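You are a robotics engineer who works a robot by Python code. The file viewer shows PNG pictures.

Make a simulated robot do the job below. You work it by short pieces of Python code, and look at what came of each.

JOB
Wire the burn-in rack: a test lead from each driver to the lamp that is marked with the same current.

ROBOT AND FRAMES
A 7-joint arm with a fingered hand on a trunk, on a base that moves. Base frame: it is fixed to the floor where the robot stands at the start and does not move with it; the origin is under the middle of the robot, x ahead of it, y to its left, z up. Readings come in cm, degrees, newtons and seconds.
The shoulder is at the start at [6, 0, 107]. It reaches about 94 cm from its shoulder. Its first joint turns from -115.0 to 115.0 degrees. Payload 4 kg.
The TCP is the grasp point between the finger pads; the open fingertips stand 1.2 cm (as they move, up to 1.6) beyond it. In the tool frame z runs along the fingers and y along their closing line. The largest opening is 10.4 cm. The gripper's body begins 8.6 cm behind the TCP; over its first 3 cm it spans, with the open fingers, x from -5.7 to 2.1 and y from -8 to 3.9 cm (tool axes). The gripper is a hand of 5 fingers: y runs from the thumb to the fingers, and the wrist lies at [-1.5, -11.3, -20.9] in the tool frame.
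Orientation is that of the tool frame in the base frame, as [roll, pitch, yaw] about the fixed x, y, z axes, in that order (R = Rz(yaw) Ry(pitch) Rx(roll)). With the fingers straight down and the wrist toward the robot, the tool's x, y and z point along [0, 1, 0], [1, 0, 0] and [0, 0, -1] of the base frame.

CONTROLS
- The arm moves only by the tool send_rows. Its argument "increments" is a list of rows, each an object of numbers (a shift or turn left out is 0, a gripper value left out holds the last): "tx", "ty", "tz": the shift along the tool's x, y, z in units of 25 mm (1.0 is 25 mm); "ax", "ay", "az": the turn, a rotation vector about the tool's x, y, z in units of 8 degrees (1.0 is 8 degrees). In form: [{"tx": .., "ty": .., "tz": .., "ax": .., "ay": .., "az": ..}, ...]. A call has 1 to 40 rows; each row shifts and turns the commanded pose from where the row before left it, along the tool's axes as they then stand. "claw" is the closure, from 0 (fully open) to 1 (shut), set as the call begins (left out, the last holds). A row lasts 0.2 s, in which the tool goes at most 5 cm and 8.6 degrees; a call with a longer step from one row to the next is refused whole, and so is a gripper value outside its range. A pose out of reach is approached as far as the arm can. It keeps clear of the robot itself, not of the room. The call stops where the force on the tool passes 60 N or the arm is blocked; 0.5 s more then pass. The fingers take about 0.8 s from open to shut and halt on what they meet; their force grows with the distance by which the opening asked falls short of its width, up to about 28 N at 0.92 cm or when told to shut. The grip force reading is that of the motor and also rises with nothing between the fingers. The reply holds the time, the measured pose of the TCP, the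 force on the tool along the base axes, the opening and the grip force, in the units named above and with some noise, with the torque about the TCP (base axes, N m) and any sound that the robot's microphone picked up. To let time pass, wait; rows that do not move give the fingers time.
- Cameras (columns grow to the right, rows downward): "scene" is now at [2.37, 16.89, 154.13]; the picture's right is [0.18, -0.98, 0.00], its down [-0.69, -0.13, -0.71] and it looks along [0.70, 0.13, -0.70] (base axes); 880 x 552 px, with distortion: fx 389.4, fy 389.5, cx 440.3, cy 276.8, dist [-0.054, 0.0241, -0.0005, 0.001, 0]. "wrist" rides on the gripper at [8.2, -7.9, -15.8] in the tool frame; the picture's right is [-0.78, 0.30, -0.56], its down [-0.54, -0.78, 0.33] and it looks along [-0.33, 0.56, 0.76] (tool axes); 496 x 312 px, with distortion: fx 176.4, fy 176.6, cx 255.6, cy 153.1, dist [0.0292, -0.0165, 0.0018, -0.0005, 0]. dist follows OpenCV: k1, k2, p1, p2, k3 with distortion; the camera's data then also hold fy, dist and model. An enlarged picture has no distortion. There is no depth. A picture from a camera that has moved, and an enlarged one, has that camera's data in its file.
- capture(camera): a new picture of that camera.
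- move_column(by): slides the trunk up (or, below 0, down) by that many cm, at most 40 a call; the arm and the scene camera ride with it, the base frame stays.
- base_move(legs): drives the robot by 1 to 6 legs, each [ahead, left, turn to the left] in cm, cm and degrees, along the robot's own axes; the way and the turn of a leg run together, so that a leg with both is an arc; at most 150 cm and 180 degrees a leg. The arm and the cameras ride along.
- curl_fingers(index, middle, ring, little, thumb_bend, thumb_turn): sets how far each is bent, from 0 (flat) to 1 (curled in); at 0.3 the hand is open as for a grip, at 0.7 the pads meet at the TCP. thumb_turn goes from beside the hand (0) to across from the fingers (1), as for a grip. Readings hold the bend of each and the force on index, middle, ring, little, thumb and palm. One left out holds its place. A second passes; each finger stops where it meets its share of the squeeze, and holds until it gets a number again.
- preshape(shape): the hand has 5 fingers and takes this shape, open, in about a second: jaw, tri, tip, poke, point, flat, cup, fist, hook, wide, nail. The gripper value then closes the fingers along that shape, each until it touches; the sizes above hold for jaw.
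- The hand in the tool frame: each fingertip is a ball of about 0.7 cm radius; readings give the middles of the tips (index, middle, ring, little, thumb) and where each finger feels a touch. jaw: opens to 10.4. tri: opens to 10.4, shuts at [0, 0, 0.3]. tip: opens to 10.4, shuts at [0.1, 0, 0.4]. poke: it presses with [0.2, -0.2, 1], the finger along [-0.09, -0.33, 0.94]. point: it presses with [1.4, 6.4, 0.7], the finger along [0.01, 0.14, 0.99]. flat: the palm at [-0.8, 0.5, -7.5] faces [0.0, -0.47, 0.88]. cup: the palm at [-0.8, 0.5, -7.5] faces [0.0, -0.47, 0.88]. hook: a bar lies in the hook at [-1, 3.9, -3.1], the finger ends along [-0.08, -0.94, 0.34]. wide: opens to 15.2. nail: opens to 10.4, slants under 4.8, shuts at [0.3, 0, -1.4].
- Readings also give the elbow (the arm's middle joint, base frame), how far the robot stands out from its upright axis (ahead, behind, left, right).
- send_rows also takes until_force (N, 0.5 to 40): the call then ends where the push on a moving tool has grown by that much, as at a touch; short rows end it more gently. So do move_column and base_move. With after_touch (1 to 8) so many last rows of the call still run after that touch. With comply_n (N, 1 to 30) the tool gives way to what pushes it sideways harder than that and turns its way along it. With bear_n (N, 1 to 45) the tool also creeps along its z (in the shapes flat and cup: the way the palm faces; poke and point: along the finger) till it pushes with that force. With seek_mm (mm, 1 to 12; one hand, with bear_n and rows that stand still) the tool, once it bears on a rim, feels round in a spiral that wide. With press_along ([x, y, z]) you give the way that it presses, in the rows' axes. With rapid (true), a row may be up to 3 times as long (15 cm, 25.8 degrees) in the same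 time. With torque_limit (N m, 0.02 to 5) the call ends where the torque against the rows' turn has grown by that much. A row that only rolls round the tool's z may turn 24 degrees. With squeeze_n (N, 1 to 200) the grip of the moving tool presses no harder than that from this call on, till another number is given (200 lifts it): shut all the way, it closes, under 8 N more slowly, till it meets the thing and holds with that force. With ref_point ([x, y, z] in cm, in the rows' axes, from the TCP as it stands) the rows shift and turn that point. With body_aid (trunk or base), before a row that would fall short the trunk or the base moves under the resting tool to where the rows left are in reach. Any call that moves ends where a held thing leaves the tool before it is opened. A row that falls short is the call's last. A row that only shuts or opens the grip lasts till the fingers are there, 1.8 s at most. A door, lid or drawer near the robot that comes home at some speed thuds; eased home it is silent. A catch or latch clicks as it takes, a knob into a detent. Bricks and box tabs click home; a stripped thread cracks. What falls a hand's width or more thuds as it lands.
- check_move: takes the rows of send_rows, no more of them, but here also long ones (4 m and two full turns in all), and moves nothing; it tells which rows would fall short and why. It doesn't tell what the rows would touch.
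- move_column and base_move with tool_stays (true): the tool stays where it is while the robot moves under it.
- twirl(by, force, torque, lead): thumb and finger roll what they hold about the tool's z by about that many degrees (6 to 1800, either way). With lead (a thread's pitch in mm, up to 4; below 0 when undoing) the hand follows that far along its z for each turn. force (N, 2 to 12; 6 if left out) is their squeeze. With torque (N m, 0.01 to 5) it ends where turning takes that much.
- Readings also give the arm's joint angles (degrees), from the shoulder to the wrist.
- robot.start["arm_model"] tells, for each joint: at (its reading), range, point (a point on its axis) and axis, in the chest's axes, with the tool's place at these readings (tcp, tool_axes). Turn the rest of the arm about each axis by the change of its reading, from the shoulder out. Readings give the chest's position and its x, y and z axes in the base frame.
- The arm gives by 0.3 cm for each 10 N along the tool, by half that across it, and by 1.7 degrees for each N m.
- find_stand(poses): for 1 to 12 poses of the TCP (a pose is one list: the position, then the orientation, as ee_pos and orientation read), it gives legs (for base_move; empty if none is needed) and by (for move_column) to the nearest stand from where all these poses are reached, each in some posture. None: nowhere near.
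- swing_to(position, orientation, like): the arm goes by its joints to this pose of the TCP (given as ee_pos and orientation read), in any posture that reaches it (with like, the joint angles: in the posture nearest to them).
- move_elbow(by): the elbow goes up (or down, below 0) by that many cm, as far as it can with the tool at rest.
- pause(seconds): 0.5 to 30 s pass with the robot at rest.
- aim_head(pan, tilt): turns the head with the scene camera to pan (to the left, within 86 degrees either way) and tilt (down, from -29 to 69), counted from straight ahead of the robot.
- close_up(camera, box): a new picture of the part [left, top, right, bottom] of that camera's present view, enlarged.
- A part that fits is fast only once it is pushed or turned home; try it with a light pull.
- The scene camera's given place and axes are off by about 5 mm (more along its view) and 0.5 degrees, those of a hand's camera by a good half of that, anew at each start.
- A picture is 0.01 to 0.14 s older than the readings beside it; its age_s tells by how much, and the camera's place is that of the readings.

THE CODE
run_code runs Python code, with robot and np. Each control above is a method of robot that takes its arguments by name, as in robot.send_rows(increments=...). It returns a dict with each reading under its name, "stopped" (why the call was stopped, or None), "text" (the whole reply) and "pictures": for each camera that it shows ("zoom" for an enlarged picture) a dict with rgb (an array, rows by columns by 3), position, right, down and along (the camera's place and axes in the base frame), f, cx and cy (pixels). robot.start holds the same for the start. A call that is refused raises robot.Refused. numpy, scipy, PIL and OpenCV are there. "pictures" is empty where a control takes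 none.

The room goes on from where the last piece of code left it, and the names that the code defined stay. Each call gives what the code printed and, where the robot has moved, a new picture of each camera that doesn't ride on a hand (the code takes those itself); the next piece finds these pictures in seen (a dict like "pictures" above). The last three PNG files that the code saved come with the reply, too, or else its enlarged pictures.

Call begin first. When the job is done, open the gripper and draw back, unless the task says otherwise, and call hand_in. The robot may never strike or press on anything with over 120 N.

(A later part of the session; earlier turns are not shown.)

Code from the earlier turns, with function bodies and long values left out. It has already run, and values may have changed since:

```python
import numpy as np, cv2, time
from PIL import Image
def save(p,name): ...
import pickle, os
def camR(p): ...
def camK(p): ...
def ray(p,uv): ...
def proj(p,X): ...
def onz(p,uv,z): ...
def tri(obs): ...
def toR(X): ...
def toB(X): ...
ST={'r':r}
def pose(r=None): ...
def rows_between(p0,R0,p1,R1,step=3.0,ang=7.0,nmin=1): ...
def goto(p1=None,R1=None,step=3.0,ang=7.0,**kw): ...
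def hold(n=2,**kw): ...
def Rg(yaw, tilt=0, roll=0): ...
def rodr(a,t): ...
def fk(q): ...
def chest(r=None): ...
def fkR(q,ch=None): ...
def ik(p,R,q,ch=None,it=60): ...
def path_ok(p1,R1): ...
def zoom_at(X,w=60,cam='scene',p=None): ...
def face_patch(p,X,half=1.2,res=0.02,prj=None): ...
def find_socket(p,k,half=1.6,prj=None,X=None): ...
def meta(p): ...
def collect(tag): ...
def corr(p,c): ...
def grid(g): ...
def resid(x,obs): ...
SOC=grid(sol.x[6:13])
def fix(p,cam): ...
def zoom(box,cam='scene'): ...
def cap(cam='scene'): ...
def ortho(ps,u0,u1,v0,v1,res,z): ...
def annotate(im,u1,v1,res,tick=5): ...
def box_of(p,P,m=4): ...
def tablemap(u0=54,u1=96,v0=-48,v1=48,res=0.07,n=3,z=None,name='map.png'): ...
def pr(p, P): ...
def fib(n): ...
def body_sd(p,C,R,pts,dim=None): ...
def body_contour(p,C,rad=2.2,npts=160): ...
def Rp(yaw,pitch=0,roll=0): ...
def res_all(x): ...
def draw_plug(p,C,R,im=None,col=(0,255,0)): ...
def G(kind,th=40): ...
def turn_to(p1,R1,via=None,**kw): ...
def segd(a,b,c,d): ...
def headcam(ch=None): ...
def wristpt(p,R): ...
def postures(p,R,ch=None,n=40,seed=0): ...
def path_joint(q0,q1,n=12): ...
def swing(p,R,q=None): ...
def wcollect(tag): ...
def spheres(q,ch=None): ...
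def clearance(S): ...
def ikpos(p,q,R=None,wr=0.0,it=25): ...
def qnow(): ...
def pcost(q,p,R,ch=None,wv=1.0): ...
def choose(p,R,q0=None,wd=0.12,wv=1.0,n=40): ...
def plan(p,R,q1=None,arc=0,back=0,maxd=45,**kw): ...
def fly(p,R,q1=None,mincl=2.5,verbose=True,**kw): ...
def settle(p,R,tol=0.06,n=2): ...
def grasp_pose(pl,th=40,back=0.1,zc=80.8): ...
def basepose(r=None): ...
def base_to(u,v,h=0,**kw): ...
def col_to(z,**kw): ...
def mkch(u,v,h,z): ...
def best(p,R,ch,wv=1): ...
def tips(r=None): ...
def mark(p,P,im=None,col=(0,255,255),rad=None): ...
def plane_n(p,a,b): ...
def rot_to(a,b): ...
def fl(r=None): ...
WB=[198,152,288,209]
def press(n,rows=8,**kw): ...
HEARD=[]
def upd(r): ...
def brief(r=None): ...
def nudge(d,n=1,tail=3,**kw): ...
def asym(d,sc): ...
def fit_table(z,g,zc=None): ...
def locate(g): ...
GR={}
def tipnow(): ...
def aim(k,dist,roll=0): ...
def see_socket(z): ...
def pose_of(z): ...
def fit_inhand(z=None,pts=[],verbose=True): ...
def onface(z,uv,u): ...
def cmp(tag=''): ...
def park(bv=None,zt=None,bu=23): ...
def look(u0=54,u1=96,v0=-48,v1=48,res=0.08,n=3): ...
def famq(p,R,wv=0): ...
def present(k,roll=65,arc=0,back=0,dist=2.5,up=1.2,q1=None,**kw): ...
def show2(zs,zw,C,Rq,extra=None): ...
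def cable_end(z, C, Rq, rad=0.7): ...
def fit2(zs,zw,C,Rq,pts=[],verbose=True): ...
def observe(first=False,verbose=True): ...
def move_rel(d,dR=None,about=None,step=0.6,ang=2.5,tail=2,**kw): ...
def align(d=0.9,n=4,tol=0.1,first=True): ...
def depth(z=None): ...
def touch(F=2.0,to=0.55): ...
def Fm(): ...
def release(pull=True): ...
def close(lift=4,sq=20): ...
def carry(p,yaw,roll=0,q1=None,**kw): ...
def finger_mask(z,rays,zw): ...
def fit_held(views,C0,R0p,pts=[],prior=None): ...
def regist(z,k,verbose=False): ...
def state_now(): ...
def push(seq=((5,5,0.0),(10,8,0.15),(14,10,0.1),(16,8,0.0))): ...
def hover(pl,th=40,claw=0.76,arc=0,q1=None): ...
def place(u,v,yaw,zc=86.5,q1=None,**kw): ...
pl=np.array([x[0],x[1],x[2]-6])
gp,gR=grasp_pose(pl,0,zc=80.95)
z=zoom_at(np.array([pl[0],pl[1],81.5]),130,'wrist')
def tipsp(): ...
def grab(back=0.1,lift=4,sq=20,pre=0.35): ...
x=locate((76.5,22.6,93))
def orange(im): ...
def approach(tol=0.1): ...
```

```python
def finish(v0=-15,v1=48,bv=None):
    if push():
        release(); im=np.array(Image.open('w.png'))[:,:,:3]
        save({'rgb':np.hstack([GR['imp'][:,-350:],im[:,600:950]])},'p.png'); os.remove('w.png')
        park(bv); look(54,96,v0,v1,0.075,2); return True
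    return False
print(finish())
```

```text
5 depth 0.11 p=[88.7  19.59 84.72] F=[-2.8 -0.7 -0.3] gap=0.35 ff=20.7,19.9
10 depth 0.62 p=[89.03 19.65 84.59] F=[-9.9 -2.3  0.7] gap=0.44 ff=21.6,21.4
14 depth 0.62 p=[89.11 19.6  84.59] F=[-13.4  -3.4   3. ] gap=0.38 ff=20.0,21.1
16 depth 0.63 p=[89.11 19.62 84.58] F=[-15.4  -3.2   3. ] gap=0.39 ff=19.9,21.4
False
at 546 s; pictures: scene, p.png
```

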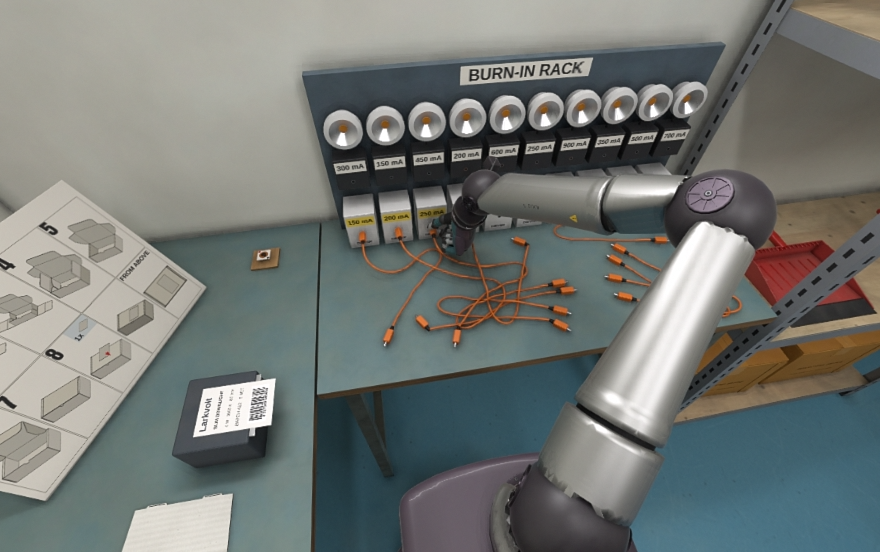

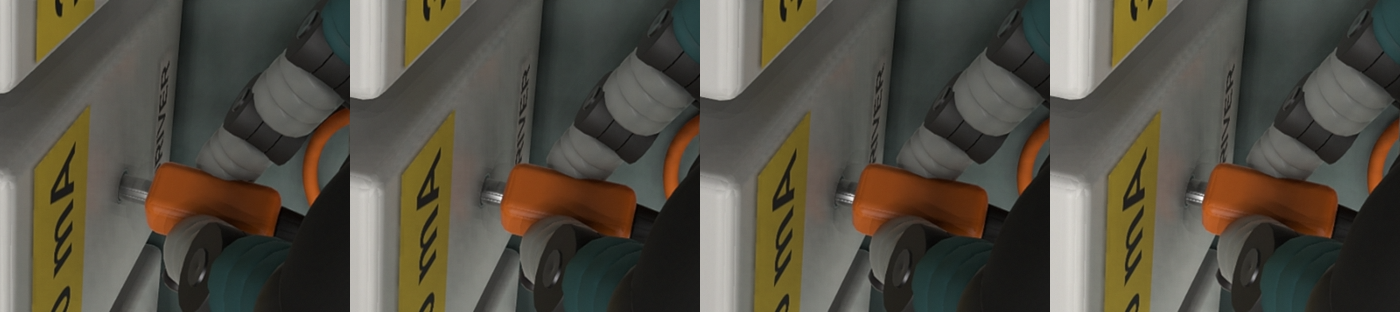

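```python
def sview(k):
    zs=zoom_at(SOC[k]+[-1.5,0,0],50); return draw_plug(zs,SOC[k]+[-1.34-0.35,0,0],Rp(0,0,50))[130:442,270:620]
ims=[sview(2)]; n0=len(HEARD)
F=Fm(); nudge(F*[0,0.05,0.05],n=3,tail=2); print('depth %.2f'%depth(),brief())
if len(HEARD)==n0: press(16,8); print('depth %.2f'%depth(),brief())
ims+= [GR['imt'][:,100:450],sview(2)]; save({'rgb':np.hstack(ims)},'p.png')
```

```text
HEARD 547.3 snap
depth 0.72 p=[89.35 19.63 84.58] F=[-10.7  -2.    1.5] gap=0.38 ff=20.2,20.3
at 547 s; pictures: scene, p.png
```

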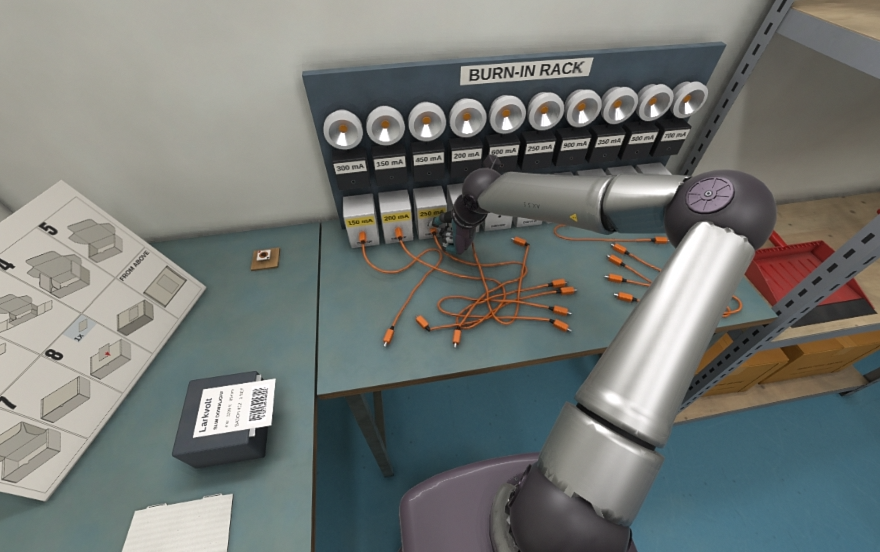

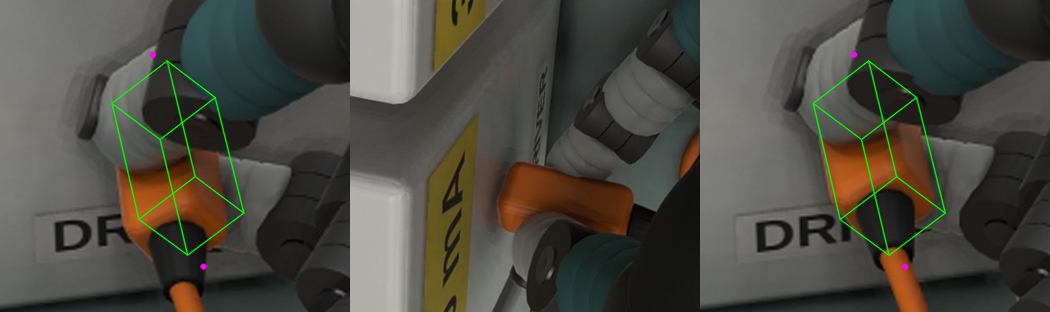

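```python
def push(seq=((5,4),(10,7),(14,7),(15,6),(17,6))):
    n0=len(HEARD); ims=[]; snapped=lambda: any('snap' in str(h[1]) for h in HEARD[n0:])
    for i,(F,n) in enumerate(seq):
        if i>=2:
            nudge(np.clip(Fm()*[0,0.05,0.05],-0.2,0.2),n=2,tail=2)
        r=press(F if not snapped() else 11,n if not snapped() else 3)
        dp=depth(); print(F,'depth %.2f'%dp,brief()); ims.append(GR['imt'][:,100:450])
        if snapped() or r['stopped'] or dp>1.5: break
    GR['imp']=np.hstack(ims[-4:]); save({'rgb':GR['imp']},'p.png')
    return snapped()
def wrapup(v0=-15,v1=48,bv=None,n=2,zt=None):
    release(); im=np.array(Image.open('w.png'))[:,:,:3]; os.remove('w.png')
    save({'rgb':np.hstack([im[:,100:450],im[:,600:950]])},'p.png')
    park(bv,zt); look(54,96,v0,v1,0.075 if v1-v0<75 else 0.085,n)
def finish(*a,**k):
    if push(): wrapup(*a,**k); return True
    return False
wrapup()
```

```text
pull p=[89.22 19.54 84.65] F=[2.1 0.1 0.1] gap=0.35 ff=18.8,19.7 depth 0.69
p=[85.98 17.71 90.14] F=[ 0.6  0.4 -0.2] gap=2.64 ff=0.1,0.0
at 562 s; pictures: scene, p.png, map.png
```

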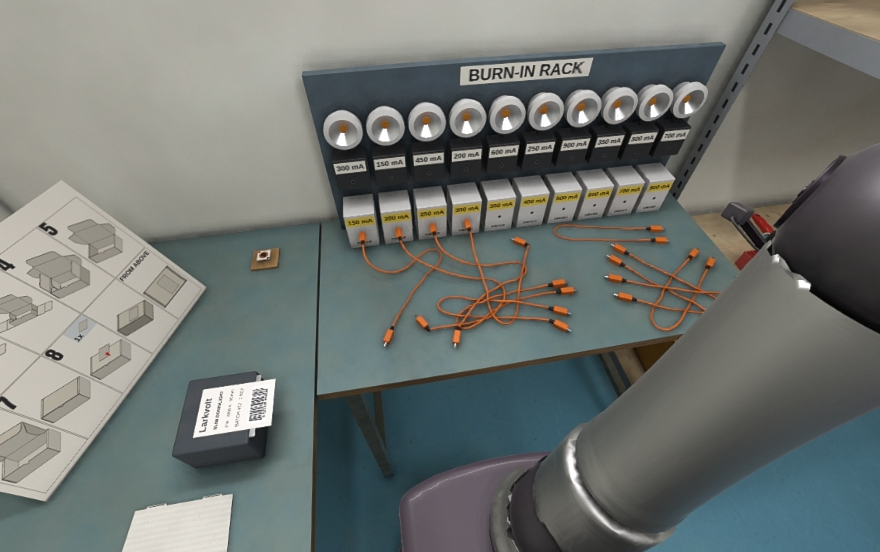

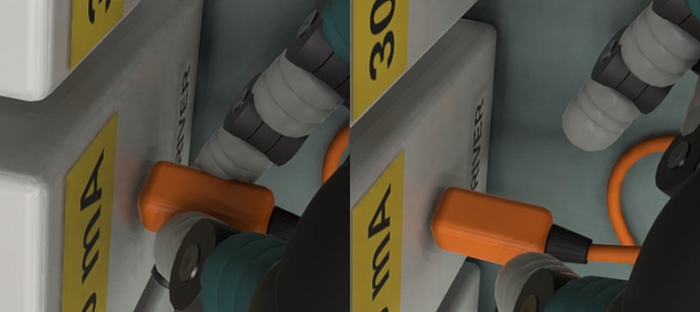

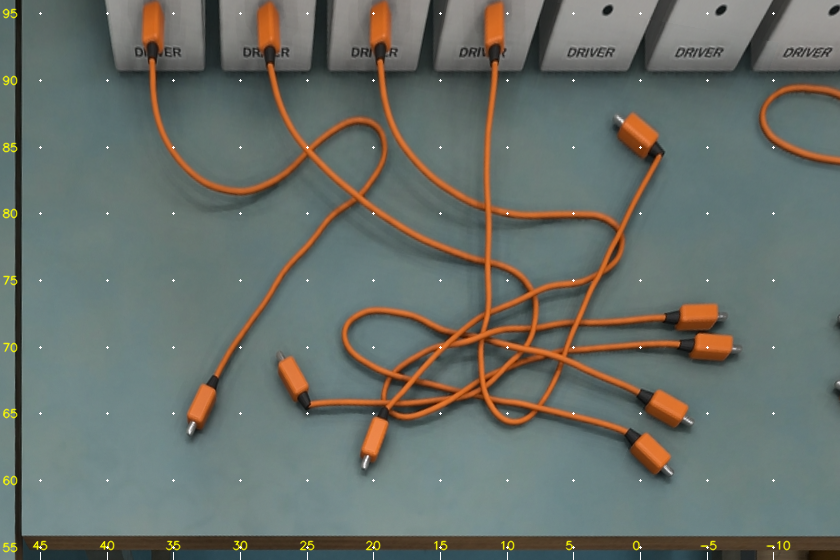

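```python
grab.__defaults__=(0.1,4,20,0.12)
def carry(p,yaw,roll=0,q1=None,**kw):
    R=Rg(yaw,GR['th'],roll); p=np.array(p,float)
    fly(p,R,famq(p,R) if q1 is None else q1,maxd=30,**kw); z,C,Rq=fit_inhand(zoom(WB,'wrist')); print(brief()); return draw_plug(z,C,Rq)
x=locate((85.9,0.1,48)); hover(x,th=38); grab()
ims=[carry([79,4,98],45),carry([78,20,104],25,20)]
save({'rgb':np.hstack(ims)},'w.png')
```

```text
locate [85.79  0.22 50.11] 0.98
fly 2 clear 6.5 low 88.9 [ 13.  30. -18. 107. -79. -28. 118.]
wrist fit [85.7   0.2  50.32] 0.65 d [-0.09 -0.02  0.21] [ 14.  42. -17. 103. -62. -31. 103.]
touch p=[85.74 -0.01 81.17] F=[-0.   0.2  2. ] gap=2.43 ff=0.7,1.5
pre p=[85.65 -0.2  81.3 ] F=[-0.8 -0.1  5.6] gap=2.39 ff=0.0,5.3 [ 0.25 -2.04 -0.3   0.28  1.94 -0.3 ]
closed p=[85.73 -0.11 81.13] F=[-0.3  0.4  2.2] gap=0.79 ff=19.1,21.0
in hand [ 0.34  0.03 -0.59] rpy [-6. -0.  3.] cost 5 mid [ 0.35 -0.03 -0.23] lag [-0.04  0.09  0.01]
[ 0.43 -1.13 -0.19  0.27  1.06 -0.27]
in hand [ 0.29  0.07 -0.58] rpy [-4. -0.  0.] cost 5 mid [ 0.27  0.07 -0.2 ] lag [-0.09  0.05  0.06]
lifted p=[85.7  -0.04 85.09] F=[-0.5 -0.1  0.2] gap=0.9 ff=7.9,8.0 [ 0.36 -1.08 -0.23  0.18  1.22 -0.18]
fly 7 clear 3.7 low 84.1 [ 88.  51.  93. 115.  87. -36. -74.]
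in hand [ 0.3   0.12 -0.57] rpy [-3. -0. -1.] cost 5 mid [ 0.29  0.06 -0.19] lag [ 0.07  0.08 -0.18]
p=[79.02  3.92 98.19] F=[ 0.5 -0.5 -0.6] gap=0.85 ff=8.6,8.7
fly 2 clear 13.3 low 97.3 [ 71.  20.  90. 108. 130. -45. -55.]
in hand [ 0.31  0.17 -0.54] rpy [-2. -0.  0.] cost 5 mid [ 0.31  0.09 -0.15] lag [0.23 0.17 0.17]
p=[ 77.88  19.94 103.87] F=[-0.1 -0.6  0.2] gap=0.91 ff=8.9,8.6
at 591 s; pictures: scene, g.png, w.png
```

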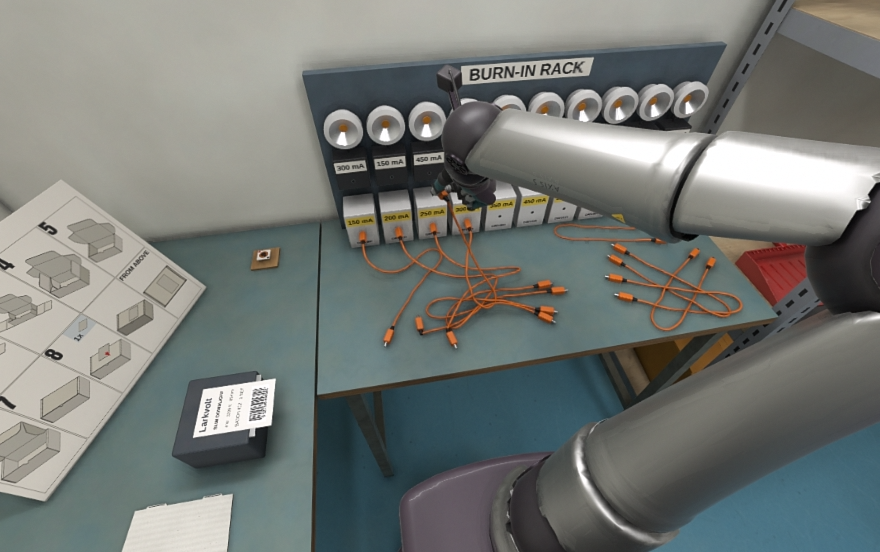

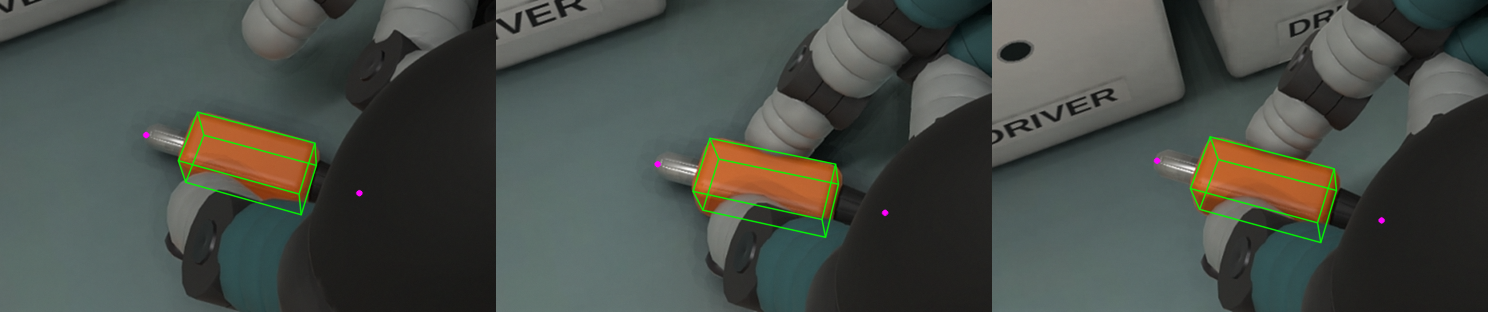

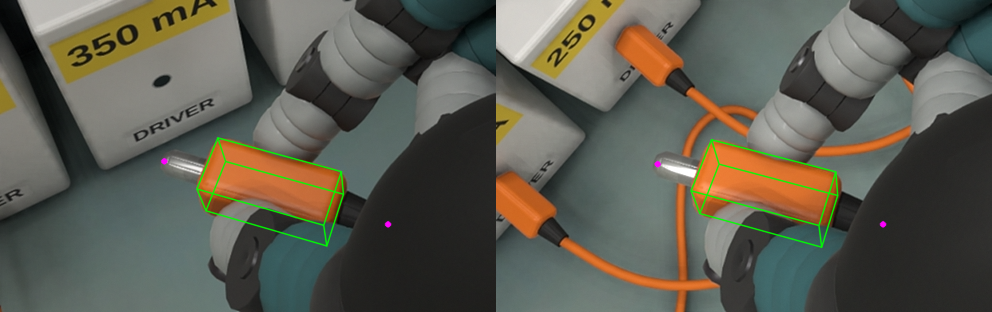

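```python
present(10,66,mincl=1.8,dist=3.0,up=0.8); print(approach())
```

```text
fly 2 clear 4.3 low 94.5 [ 31.  46.  68.  92. 127. -38. -10.]
p=[88.43 35.68 97.44] F=[-1.4 -0.1 -0.7] gap=0.77 ff=9.3,8.6
2view in hand [ 0.27  0.15 -0.56] rpy [ 2. -0.  6.] cost 14 ce True tips [ 0.27 -1.2  -0.3 ] [ 0.28  1.15 -0.18]
tip-socket [-3.07  0.14  0.98] axis [0.99 0.03 0.09] reg [-0.04 -0.09 -0.1 ]
2view in hand [ 0.34  0.05 -0.64] rpy [-9.  2.  4.] cost 19 ce True tips [ 0.27 -1.2  -0.3 ] [ 0.32  1.2  -0.09]
tip-socket [-0.94  0.05 -0.17] axis [ 1.    0.03 -0.05] reg [-0.13 -0.02 -0.07]
2view in hand [ 0.34  0.02 -0.64] rpy [-13.   4.   4.] cost 19 ce True tips [ 0.27 -1.2  -0.3 ] [ 0.32  1.2  -0.09]
tip-socket [-0.84  0.04 -0.01] axis [ 1.    0.05 -0.05] reg [-0.13 -0.07 -0.12]
touch depth 0.27 stopped p=[91.73 35.46 96.92] F=[-0.2 -0.1 -0.8] gap=0.92 ff=9.1,8.2
True
at 603 s; pictures: scene, w.png
```

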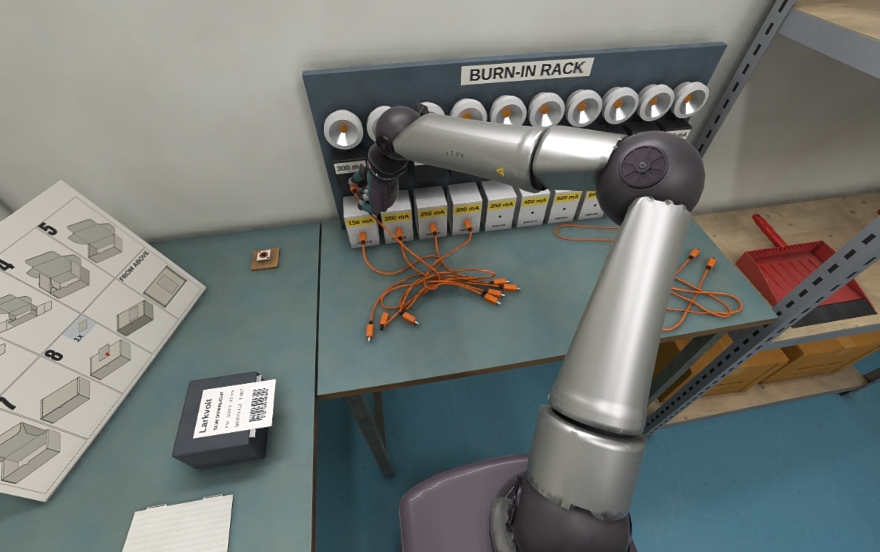

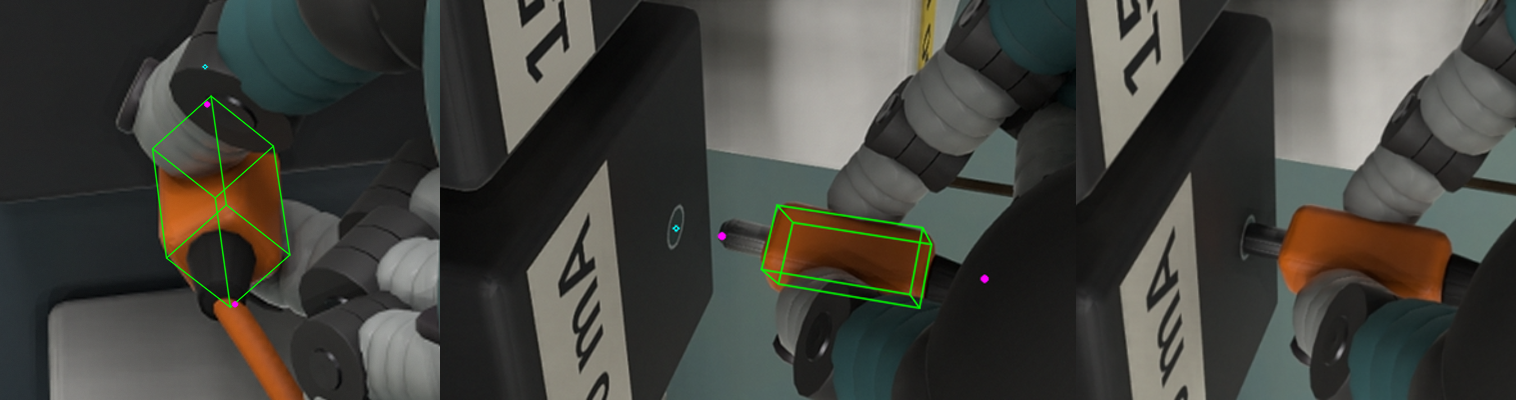

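```python
print(finish())
```

```text
5 depth 0.28 p=[91.87 35.48 96.86] F=[-2.5 -1.  -1.4] gap=0.81 ff=19.4,18.1
10 depth 0.66 p=[92.22 35.42 96.86] F=[-6.4 -1.9 -0.1] gap=0.8 ff=19.5,18.5
14 depth 0.76 p=[92.25 35.4  96.94] F=[-12.   -1.8   0. ] gap=0.8 ff=19.9,18.9
15 depth 0.75 p=[92.36 35.38 96.93] F=[-13.8  -0.6  -0.3] gap=0.82 ff=20.1,19.4
17 depth 0.81 p=[92.48 35.43 96.89] F=[-15.9  -0.2   0. ] gap=0.82 ff=20.3,19.5
False
at 613 s; pictures: scene, p.png
```

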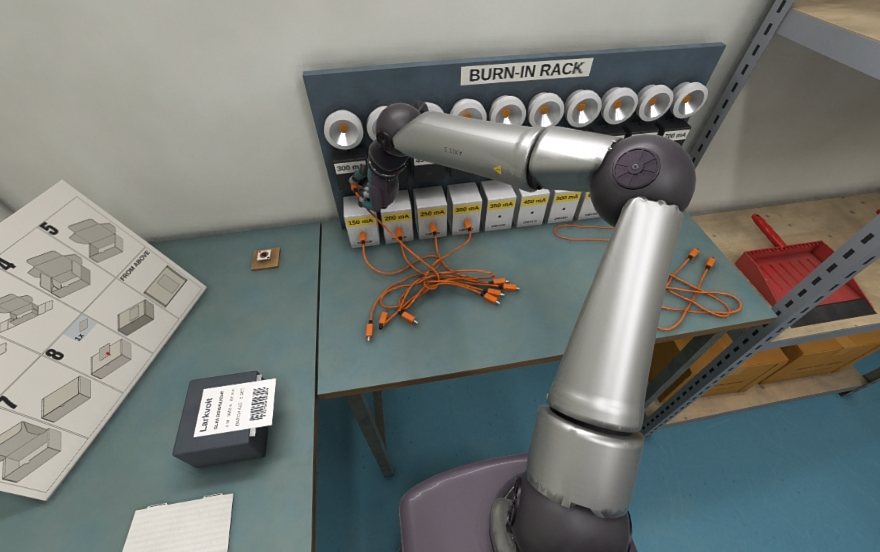

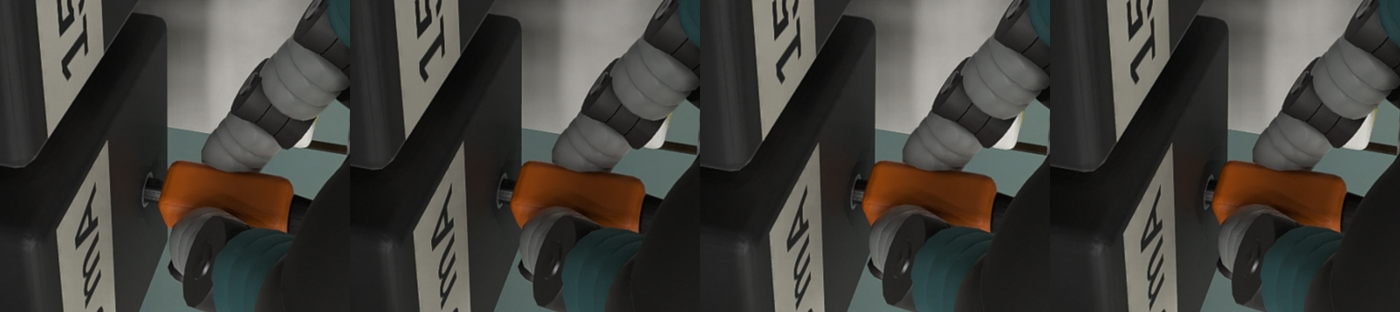

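```python
ims=[sview(10)]; n0=len(HEARD)
for F in (19,21):
    press(F,8); print(F,'depth %.2f'%depth(),brief(),tipsp().ravel()); ims.append(GR['imt'][:,100:450])
    if len(HEARD)>n0: break
ims+=[sview(10)]; save({'rgb':np.hstack(ims)},'p.png')
```

```text
HEARD 615.2 snap
19 depth 1.48 p=[92.99 35.27 96.83] F=[-15.5  -0.6  -0.7] gap=0.82 ff=19.8,20.6 [ 0.27 -1.2  -0.3  -0.22  0.91 -0.35]
at 615 s; pictures: scene, p.png
```

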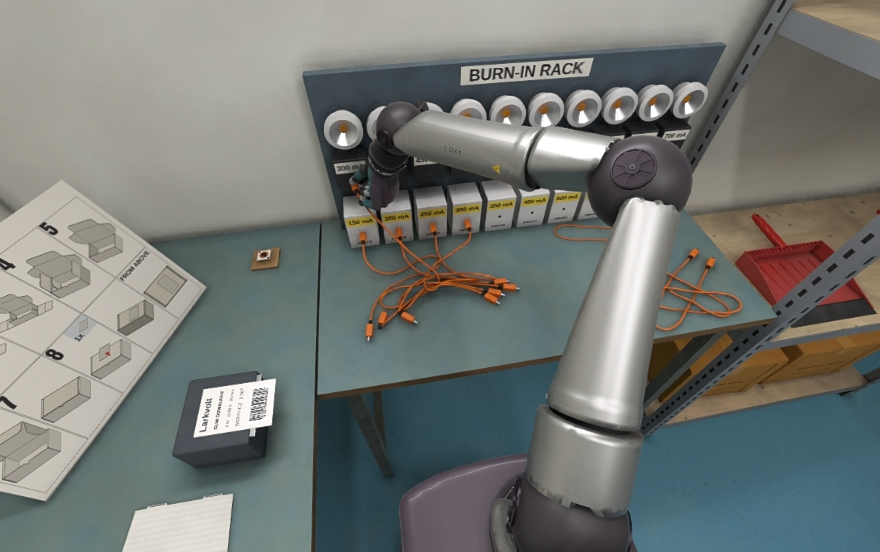

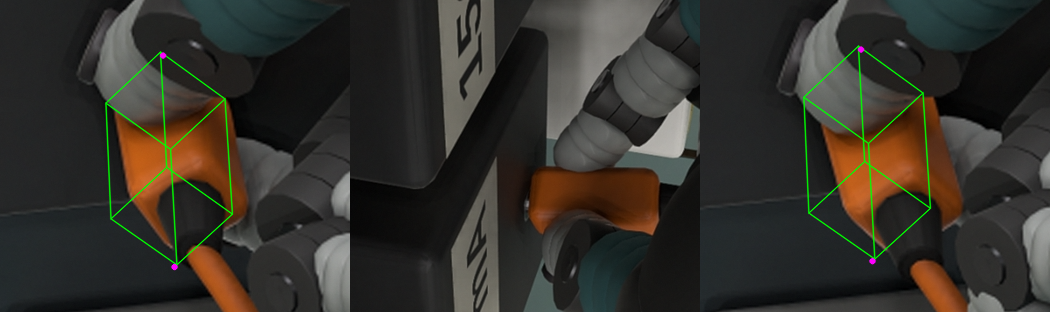

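```python
push.__defaults__=(((5,4),(10,7),(14,7),(17,7),(19,7),(21,6)),)
wrapup(); save(zoom_at(np.array([92,30,98.]),150),'a.png')
```

```text
pull p=[92.62 35.46 96.95] F=[2.6 2.1 0.6] gap=0.73 ff=17.8,19.2 depth 0.95
p=[ 89.2   33.18 102.03] F=[-0.7 -0.2 -0.4] gap=2.5 ff=0.0,0.0
at 631 s; pictures: scene, p.png, map.png, a.png
```

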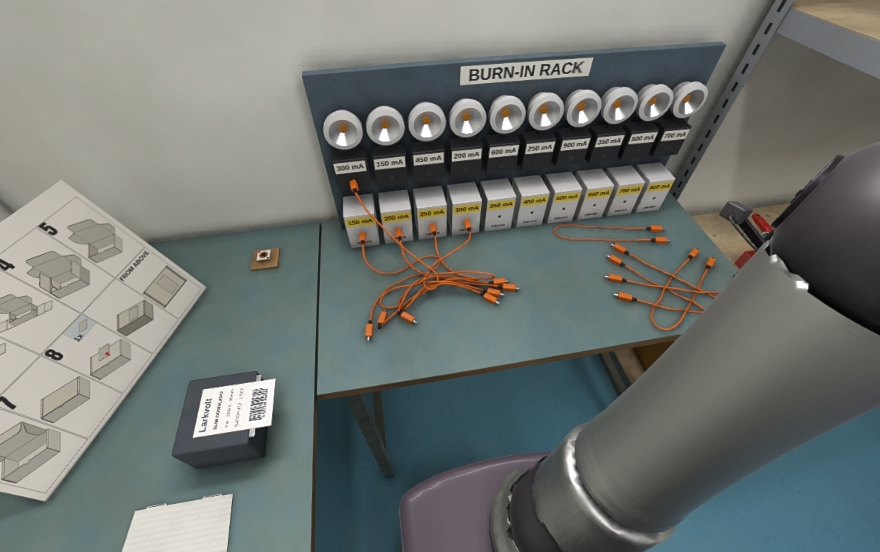

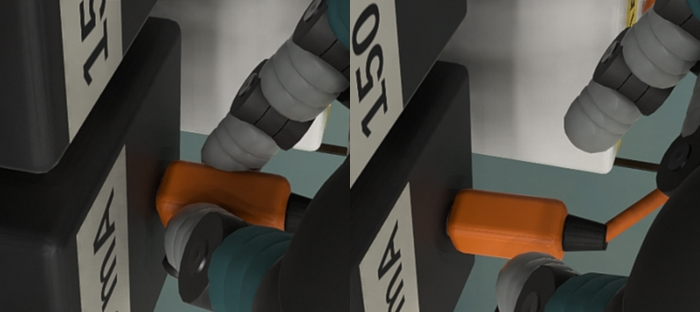

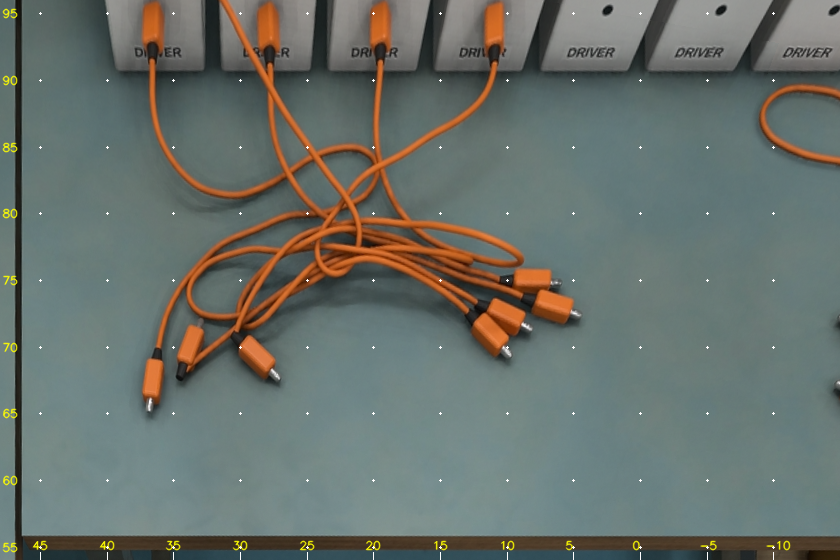

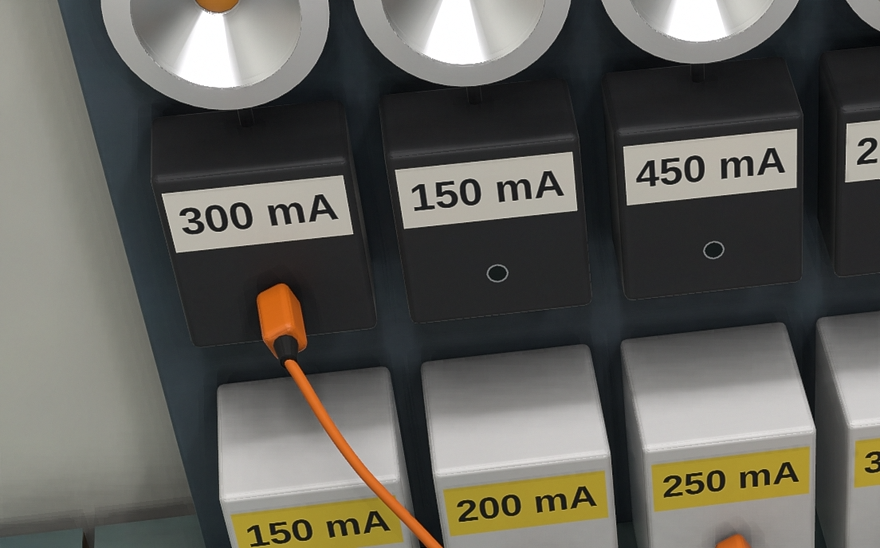

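```python
save(zoom_at(np.array([76,22,82.]),85),'a.png'); save(zoom_at(np.array([76,21,82.]),175),'b.png')
```

```text
at 631 s; pictures: a.png, b.png
```

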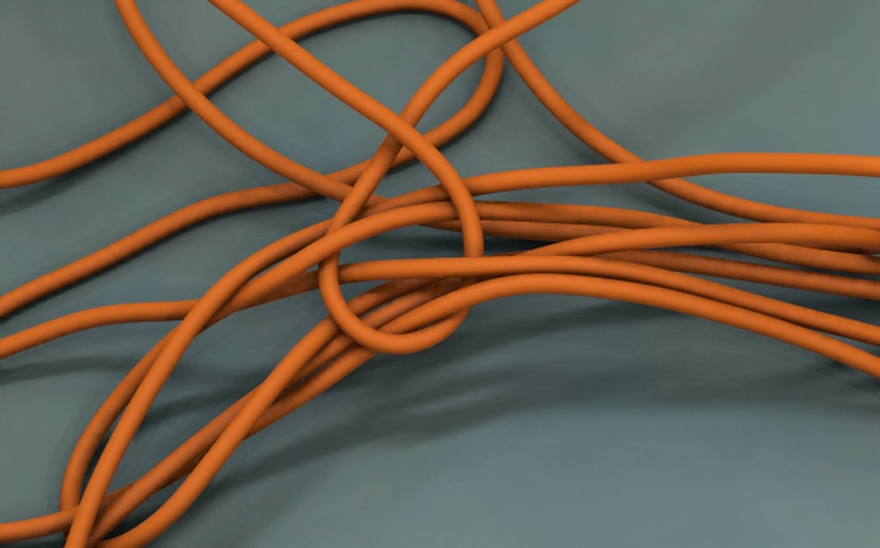

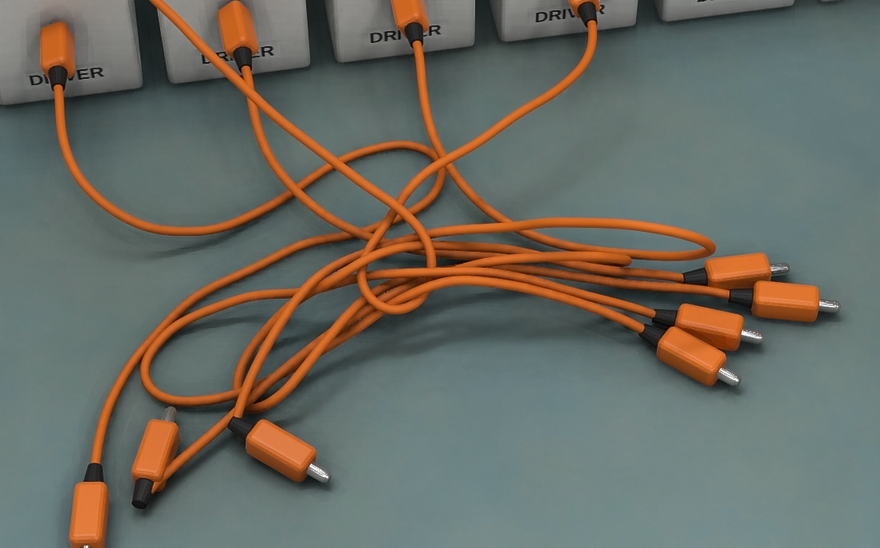

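```python
zc_=zoom_at(np.array([73,9,80.6]),80)
for g in [(75,8,-93),(73,6.3,-102),(72.2,10,-118),(71,11.2,-137)]: print(fit_table(zc_,g))
POKE=np.array([0.2,-0.2,1.0])
def slide(u,v,du,dv,yaw=80,F=3.0,first=True):
    R=Rg(yaw,0); top=np.array([u,v,81.3]); p=top-R@POKE
    if first: fly(p+[0,0,8],R,famq(p+[0,0,8],R))
    else: goto(p+[0,0,4],R,step=1.5)
    goto(p+[0,0,1.0],R,step=1.2); hold(1); nudge([0,0,-1.8],n=14,tail=0,until_force=2); hold(1); print('on',brief(),ST['r']['fingertips'][0])
    n=int(np.ceil(np.hypot(du,dv)/0.4)); t=R.T@np.array([du,dv,0])/n/2.5
    upd(robot.send_rows(increments=[dict(tx=float(t[0]),ty=float(t[1]),tz=float(t[2]))]*n,bear_n=F,press_along=(R.T@np.array([0,0,-1.])).tolist())); print('end',brief())
    im=zoom([165,120,315,214],'wrist')['rgb']; nudge([0,0,4],n=4,tail=1); return im
upd(robot.preshape(shape='poke'))
ims=[slide(72.95,6.2,-0.8,-4.5)]
save({'rgb':np.hstack(ims+[zoom([165,120,315,214],'wrist')['rgb']])},'w.png')
```

```text
(array([  73.55,    7.4 , -128.25]), 0.14375)
(array([  73.56,    7.4 , -128.35]), 0.14375)
(array([  72.2 ,   10.21, -117.01]), 0.49375)
(array([  72.2 ,   10.21, -117.05]), 0.49375)
fly 4 clear 9.0 low 89.0 [  79.   40.   81.  118.  101.  -36. -123.]
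on p=[72.99  5.91 82.46] F=[0.1 0.1 0.4] gap=0.0 ff=0.0,0.0 [0.14, -0.02, 0.36]
end p=[72.38  1.25 81.61] F=[-0.4 -0.1  0.4] gap=0.0 ff=0.1,0.0
at 647 s; pictures: scene, w.png
```

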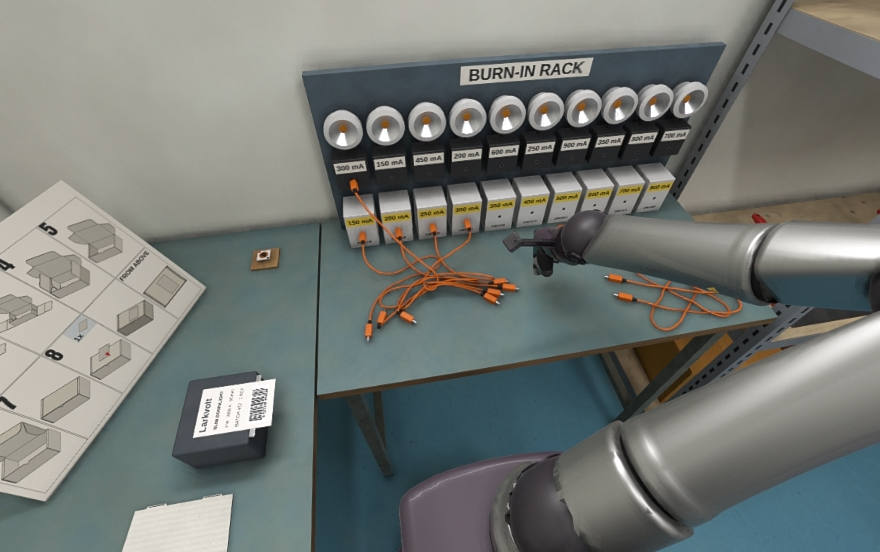

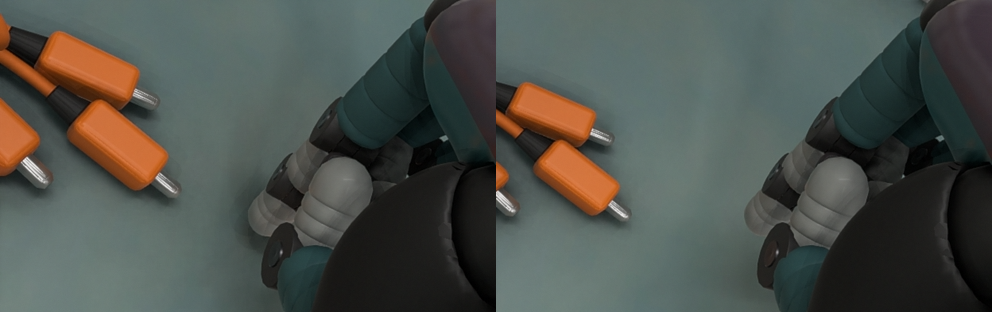

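```python
def slide(u,v,du,dv,yaw=80,F=3.0,first=True,step=0.3):
    R=Rg(yaw,0); top=np.array([u,v,81.3]); p=top-R@POKE
    if first: fly(p+[0,0,8],R,famq(p+[0,0,8],R))
    else: goto(p+[0,0,4],R,step=1.5)
    goto(p+[0,0,1.0],R,step=1.2); hold(1); nudge([0,0,-1.8],n=14,tail=0,until_force=2)
    dn=(R.T@np.array([0,0,-1.])).tolist()
    upd(robot.send_rows(increments=[{'tx':0}]*6,bear_n=F,press_along=dn)); print('on',brief())
    n=int(np.ceil(np.hypot(du,dv)/step)); t=R.T@np.array([du,dv,0])/n/2.5
    upd(robot.send_rows(increments=[dict(tx=float(t[0]),ty=float(t[1]),tz=float(t[2]))]*n,bear_n=F,press_along=dn)); print('end',brief())
    nudge([0,0,4],n=4,tail=1); return zoom([165,120,315,214],'wrist')['rgb']
ims=[slide(73.0,6.4,-0.8,-4.5,first=False)]
save({'rgb':np.hstack(ims)},'w.png')
```

```text
on p=[73.1   6.15 82.35] F=[0.2 0.2 2.4] gap=0.0 ff=3.2,0.0
end p=[72.36  1.7  81.15] F=[-0.2 -0.2  0.1] gap=0.0 ff=0.0,0.2
at 659 s; pictures: scene, w.png
```

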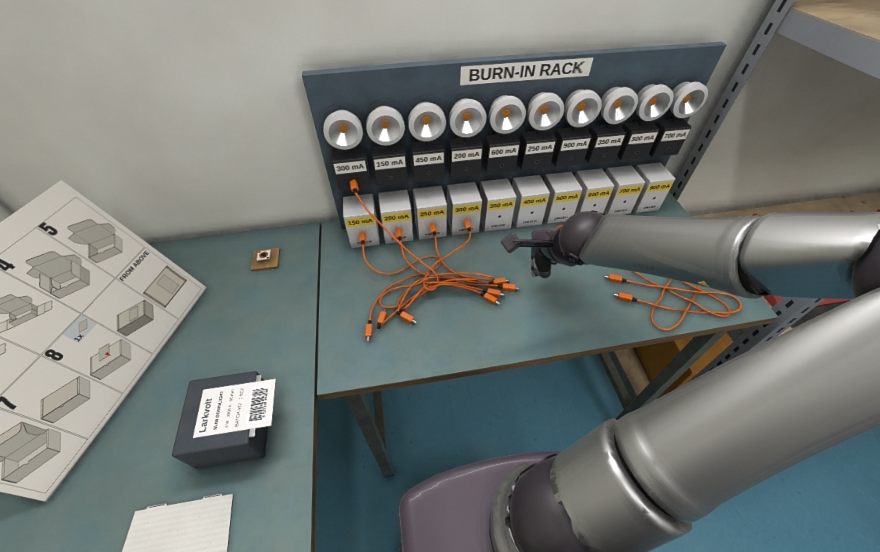

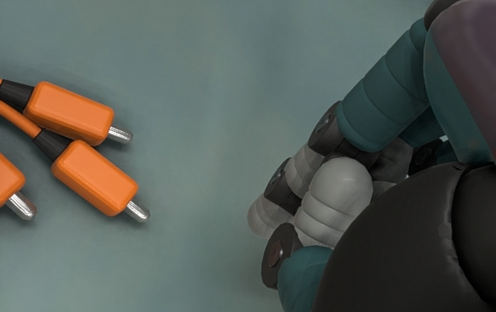

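```python
upd(robot.preshape(shape='tip')); hold(4,claw=0.81)
def vhover(u,v,yaw,first=True,h=1.8):
    gp,gR=grasp_pose((u,v,yaw),0,0,zc=80.85); GR.update(th=0,pl=np.array([u,v,yaw]))
    if first: fly(gp+[0,0,8],gR,famq(gp+[0,0,8],gR))
    goto(gp+[0,0,h],gR,step=1.2); hold(1); return gp,gR
gp,gR=vhover(72.7,5.55,76,first=False); print(brief(),tipsp().ravel())
zw=zoom([185,135,305,210],'wrist'); tp=tips(); tp[:,2]=80.75
save({'rgb':mark(zw,tp,rad=0.7)},'w.png'); GR['im0']=zw['rgb']
zs=zoom_at(np.array([73,7,81]),70); save({'rgb':mark(zs,tp,rad=0.7)},'a.png')
```

```text
p=[72.57  5.48 83.13] F=[-0.4  0.1 -0.1] gap=2.03 ff=0.1,0.1 [ 0.08 -1.66 -0.38  0.02  1.79 -0.31]
at 665 s; pictures: scene, w.png, a.png
```

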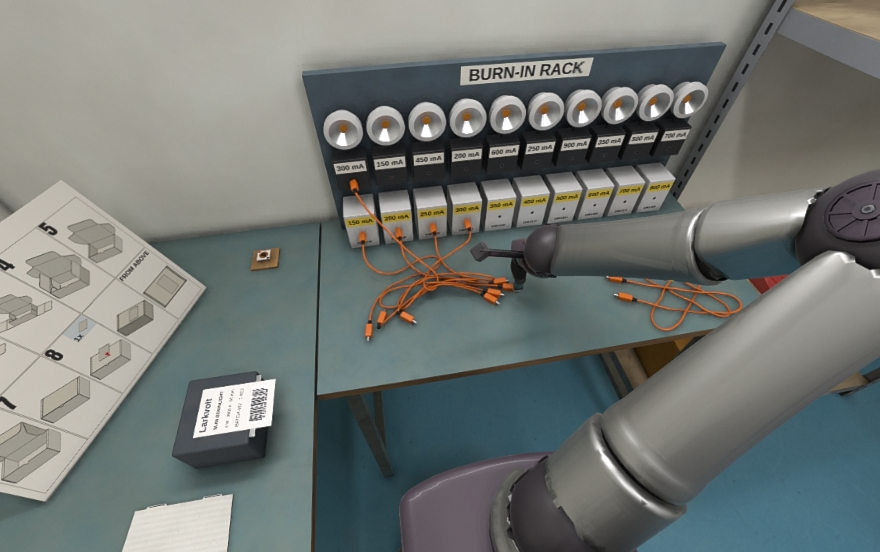

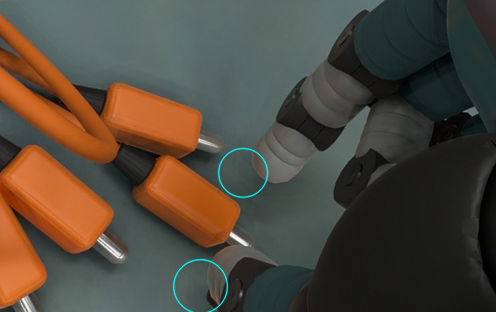

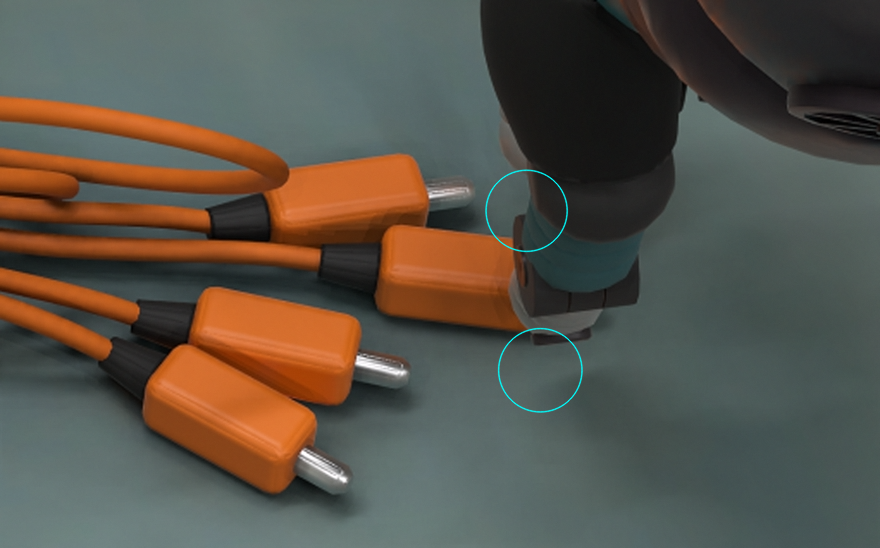

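```python
def vgrab():
    r=nudge([0,0,81.6-pose()[0][2]],n=4,tail=0,until_force=3); r=nudge([0,0,-1.2],n=10,tail=0,until_force=3); hold(2); print('touch',brief())
    if pose()[0][2]>81.42: save(zoom(WB,'wrist'),'w.png'); raise Exception('touched high')
    hold(6,claw=1.0,squeeze_n=8); r=hold(5,claw=1.0,squeeze_n=20); print('closed',brief()); GR['im1']=zoom(WB,'wrist')['rgb']
def drag(p,yaw,F=4,step=0.8):
    R=Rg(yaw,GR['th']); r=goto(np.array(p,float),R,step=step,ang=3,until_force=F); hold(2); print(brief(),np.round(qnow())); 
    if r['stopped']: save(zoom(WB,'wrist'),'w.png'); raise Exception('drag stopped')
nudge([0.15,0.3,0],tail=1); vgrab()
nudge([0,0,1.0],n=3,tail=0); drag([70,-2,82.5],76)
save({'rgb':np.hstack([GR['im1'],zoom(WB,'wrist')['rgb']])},'w.png'); save(zoom_at(np.array([74,14,81]),200),'a.png')
```

```text
touch p=[72.81  6.01 81.24] F=[-0.1 -0.2  0. ] gap=2.03 ff=0.0,0.0
closed p=[72.81  6.01 81.23] F=[0.1 0.  0. ] gap=0.8 ff=18.2,18.2
p=[70.29 -1.91 82.32] F=[-0.   0.8 -0.3] gap=0.74 ff=17.9,18.0 [  75.   37.   55.  121.   82.  -16. -108.]
at 679 s; pictures: scene, w.png, a.png
```

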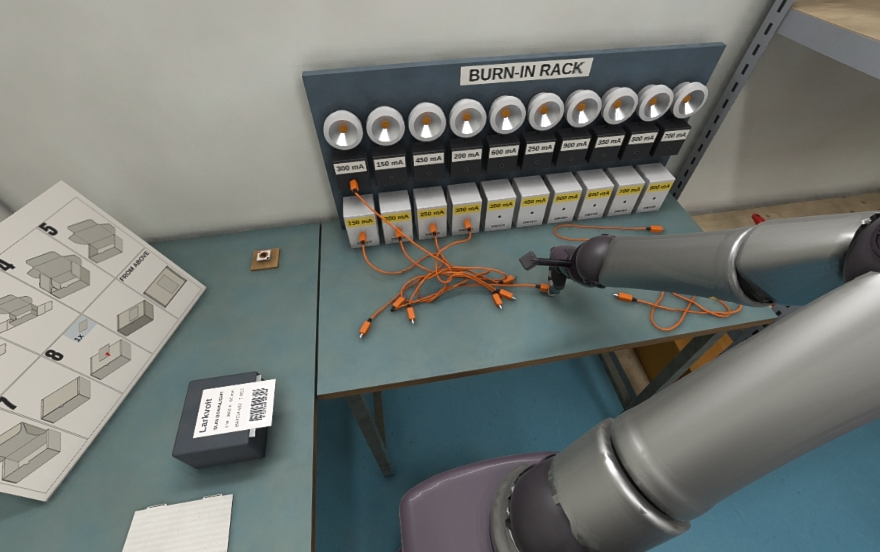

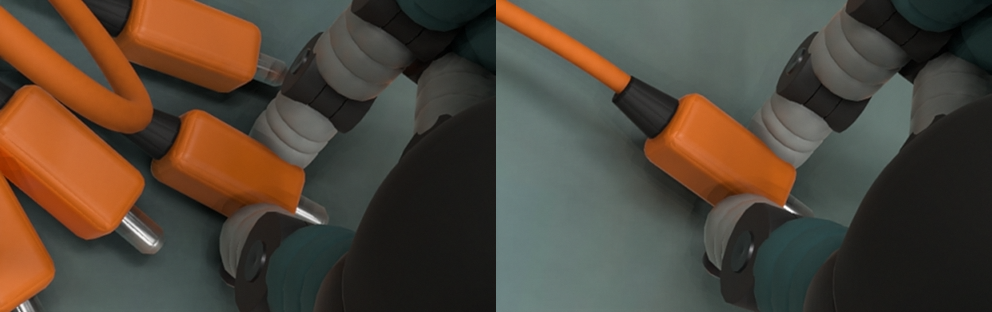

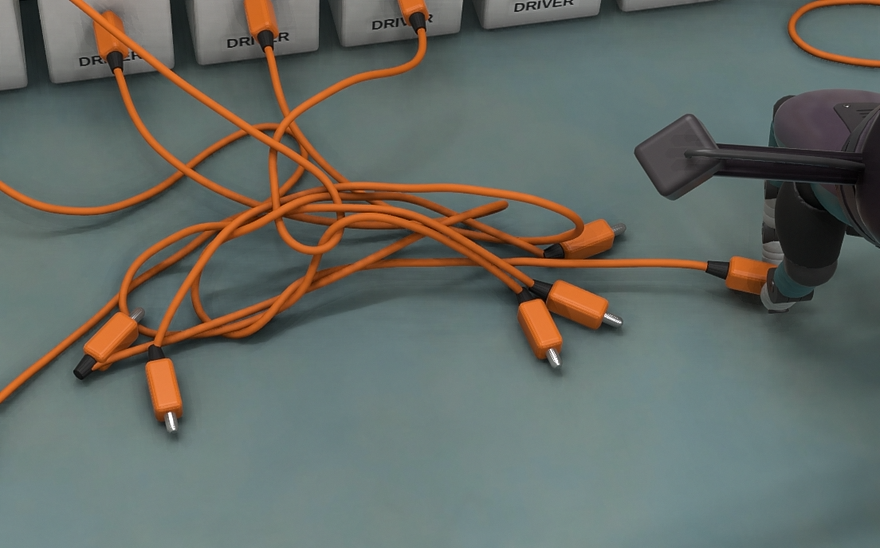

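```python
save(zoom_at(np.array([73,26.5,81.5]),80),'a.png'); save(zoom_at(np.array([75,14,81.5]),80),'b.png')
```

```text
at 679 s; pictures: a.png, b.png
```

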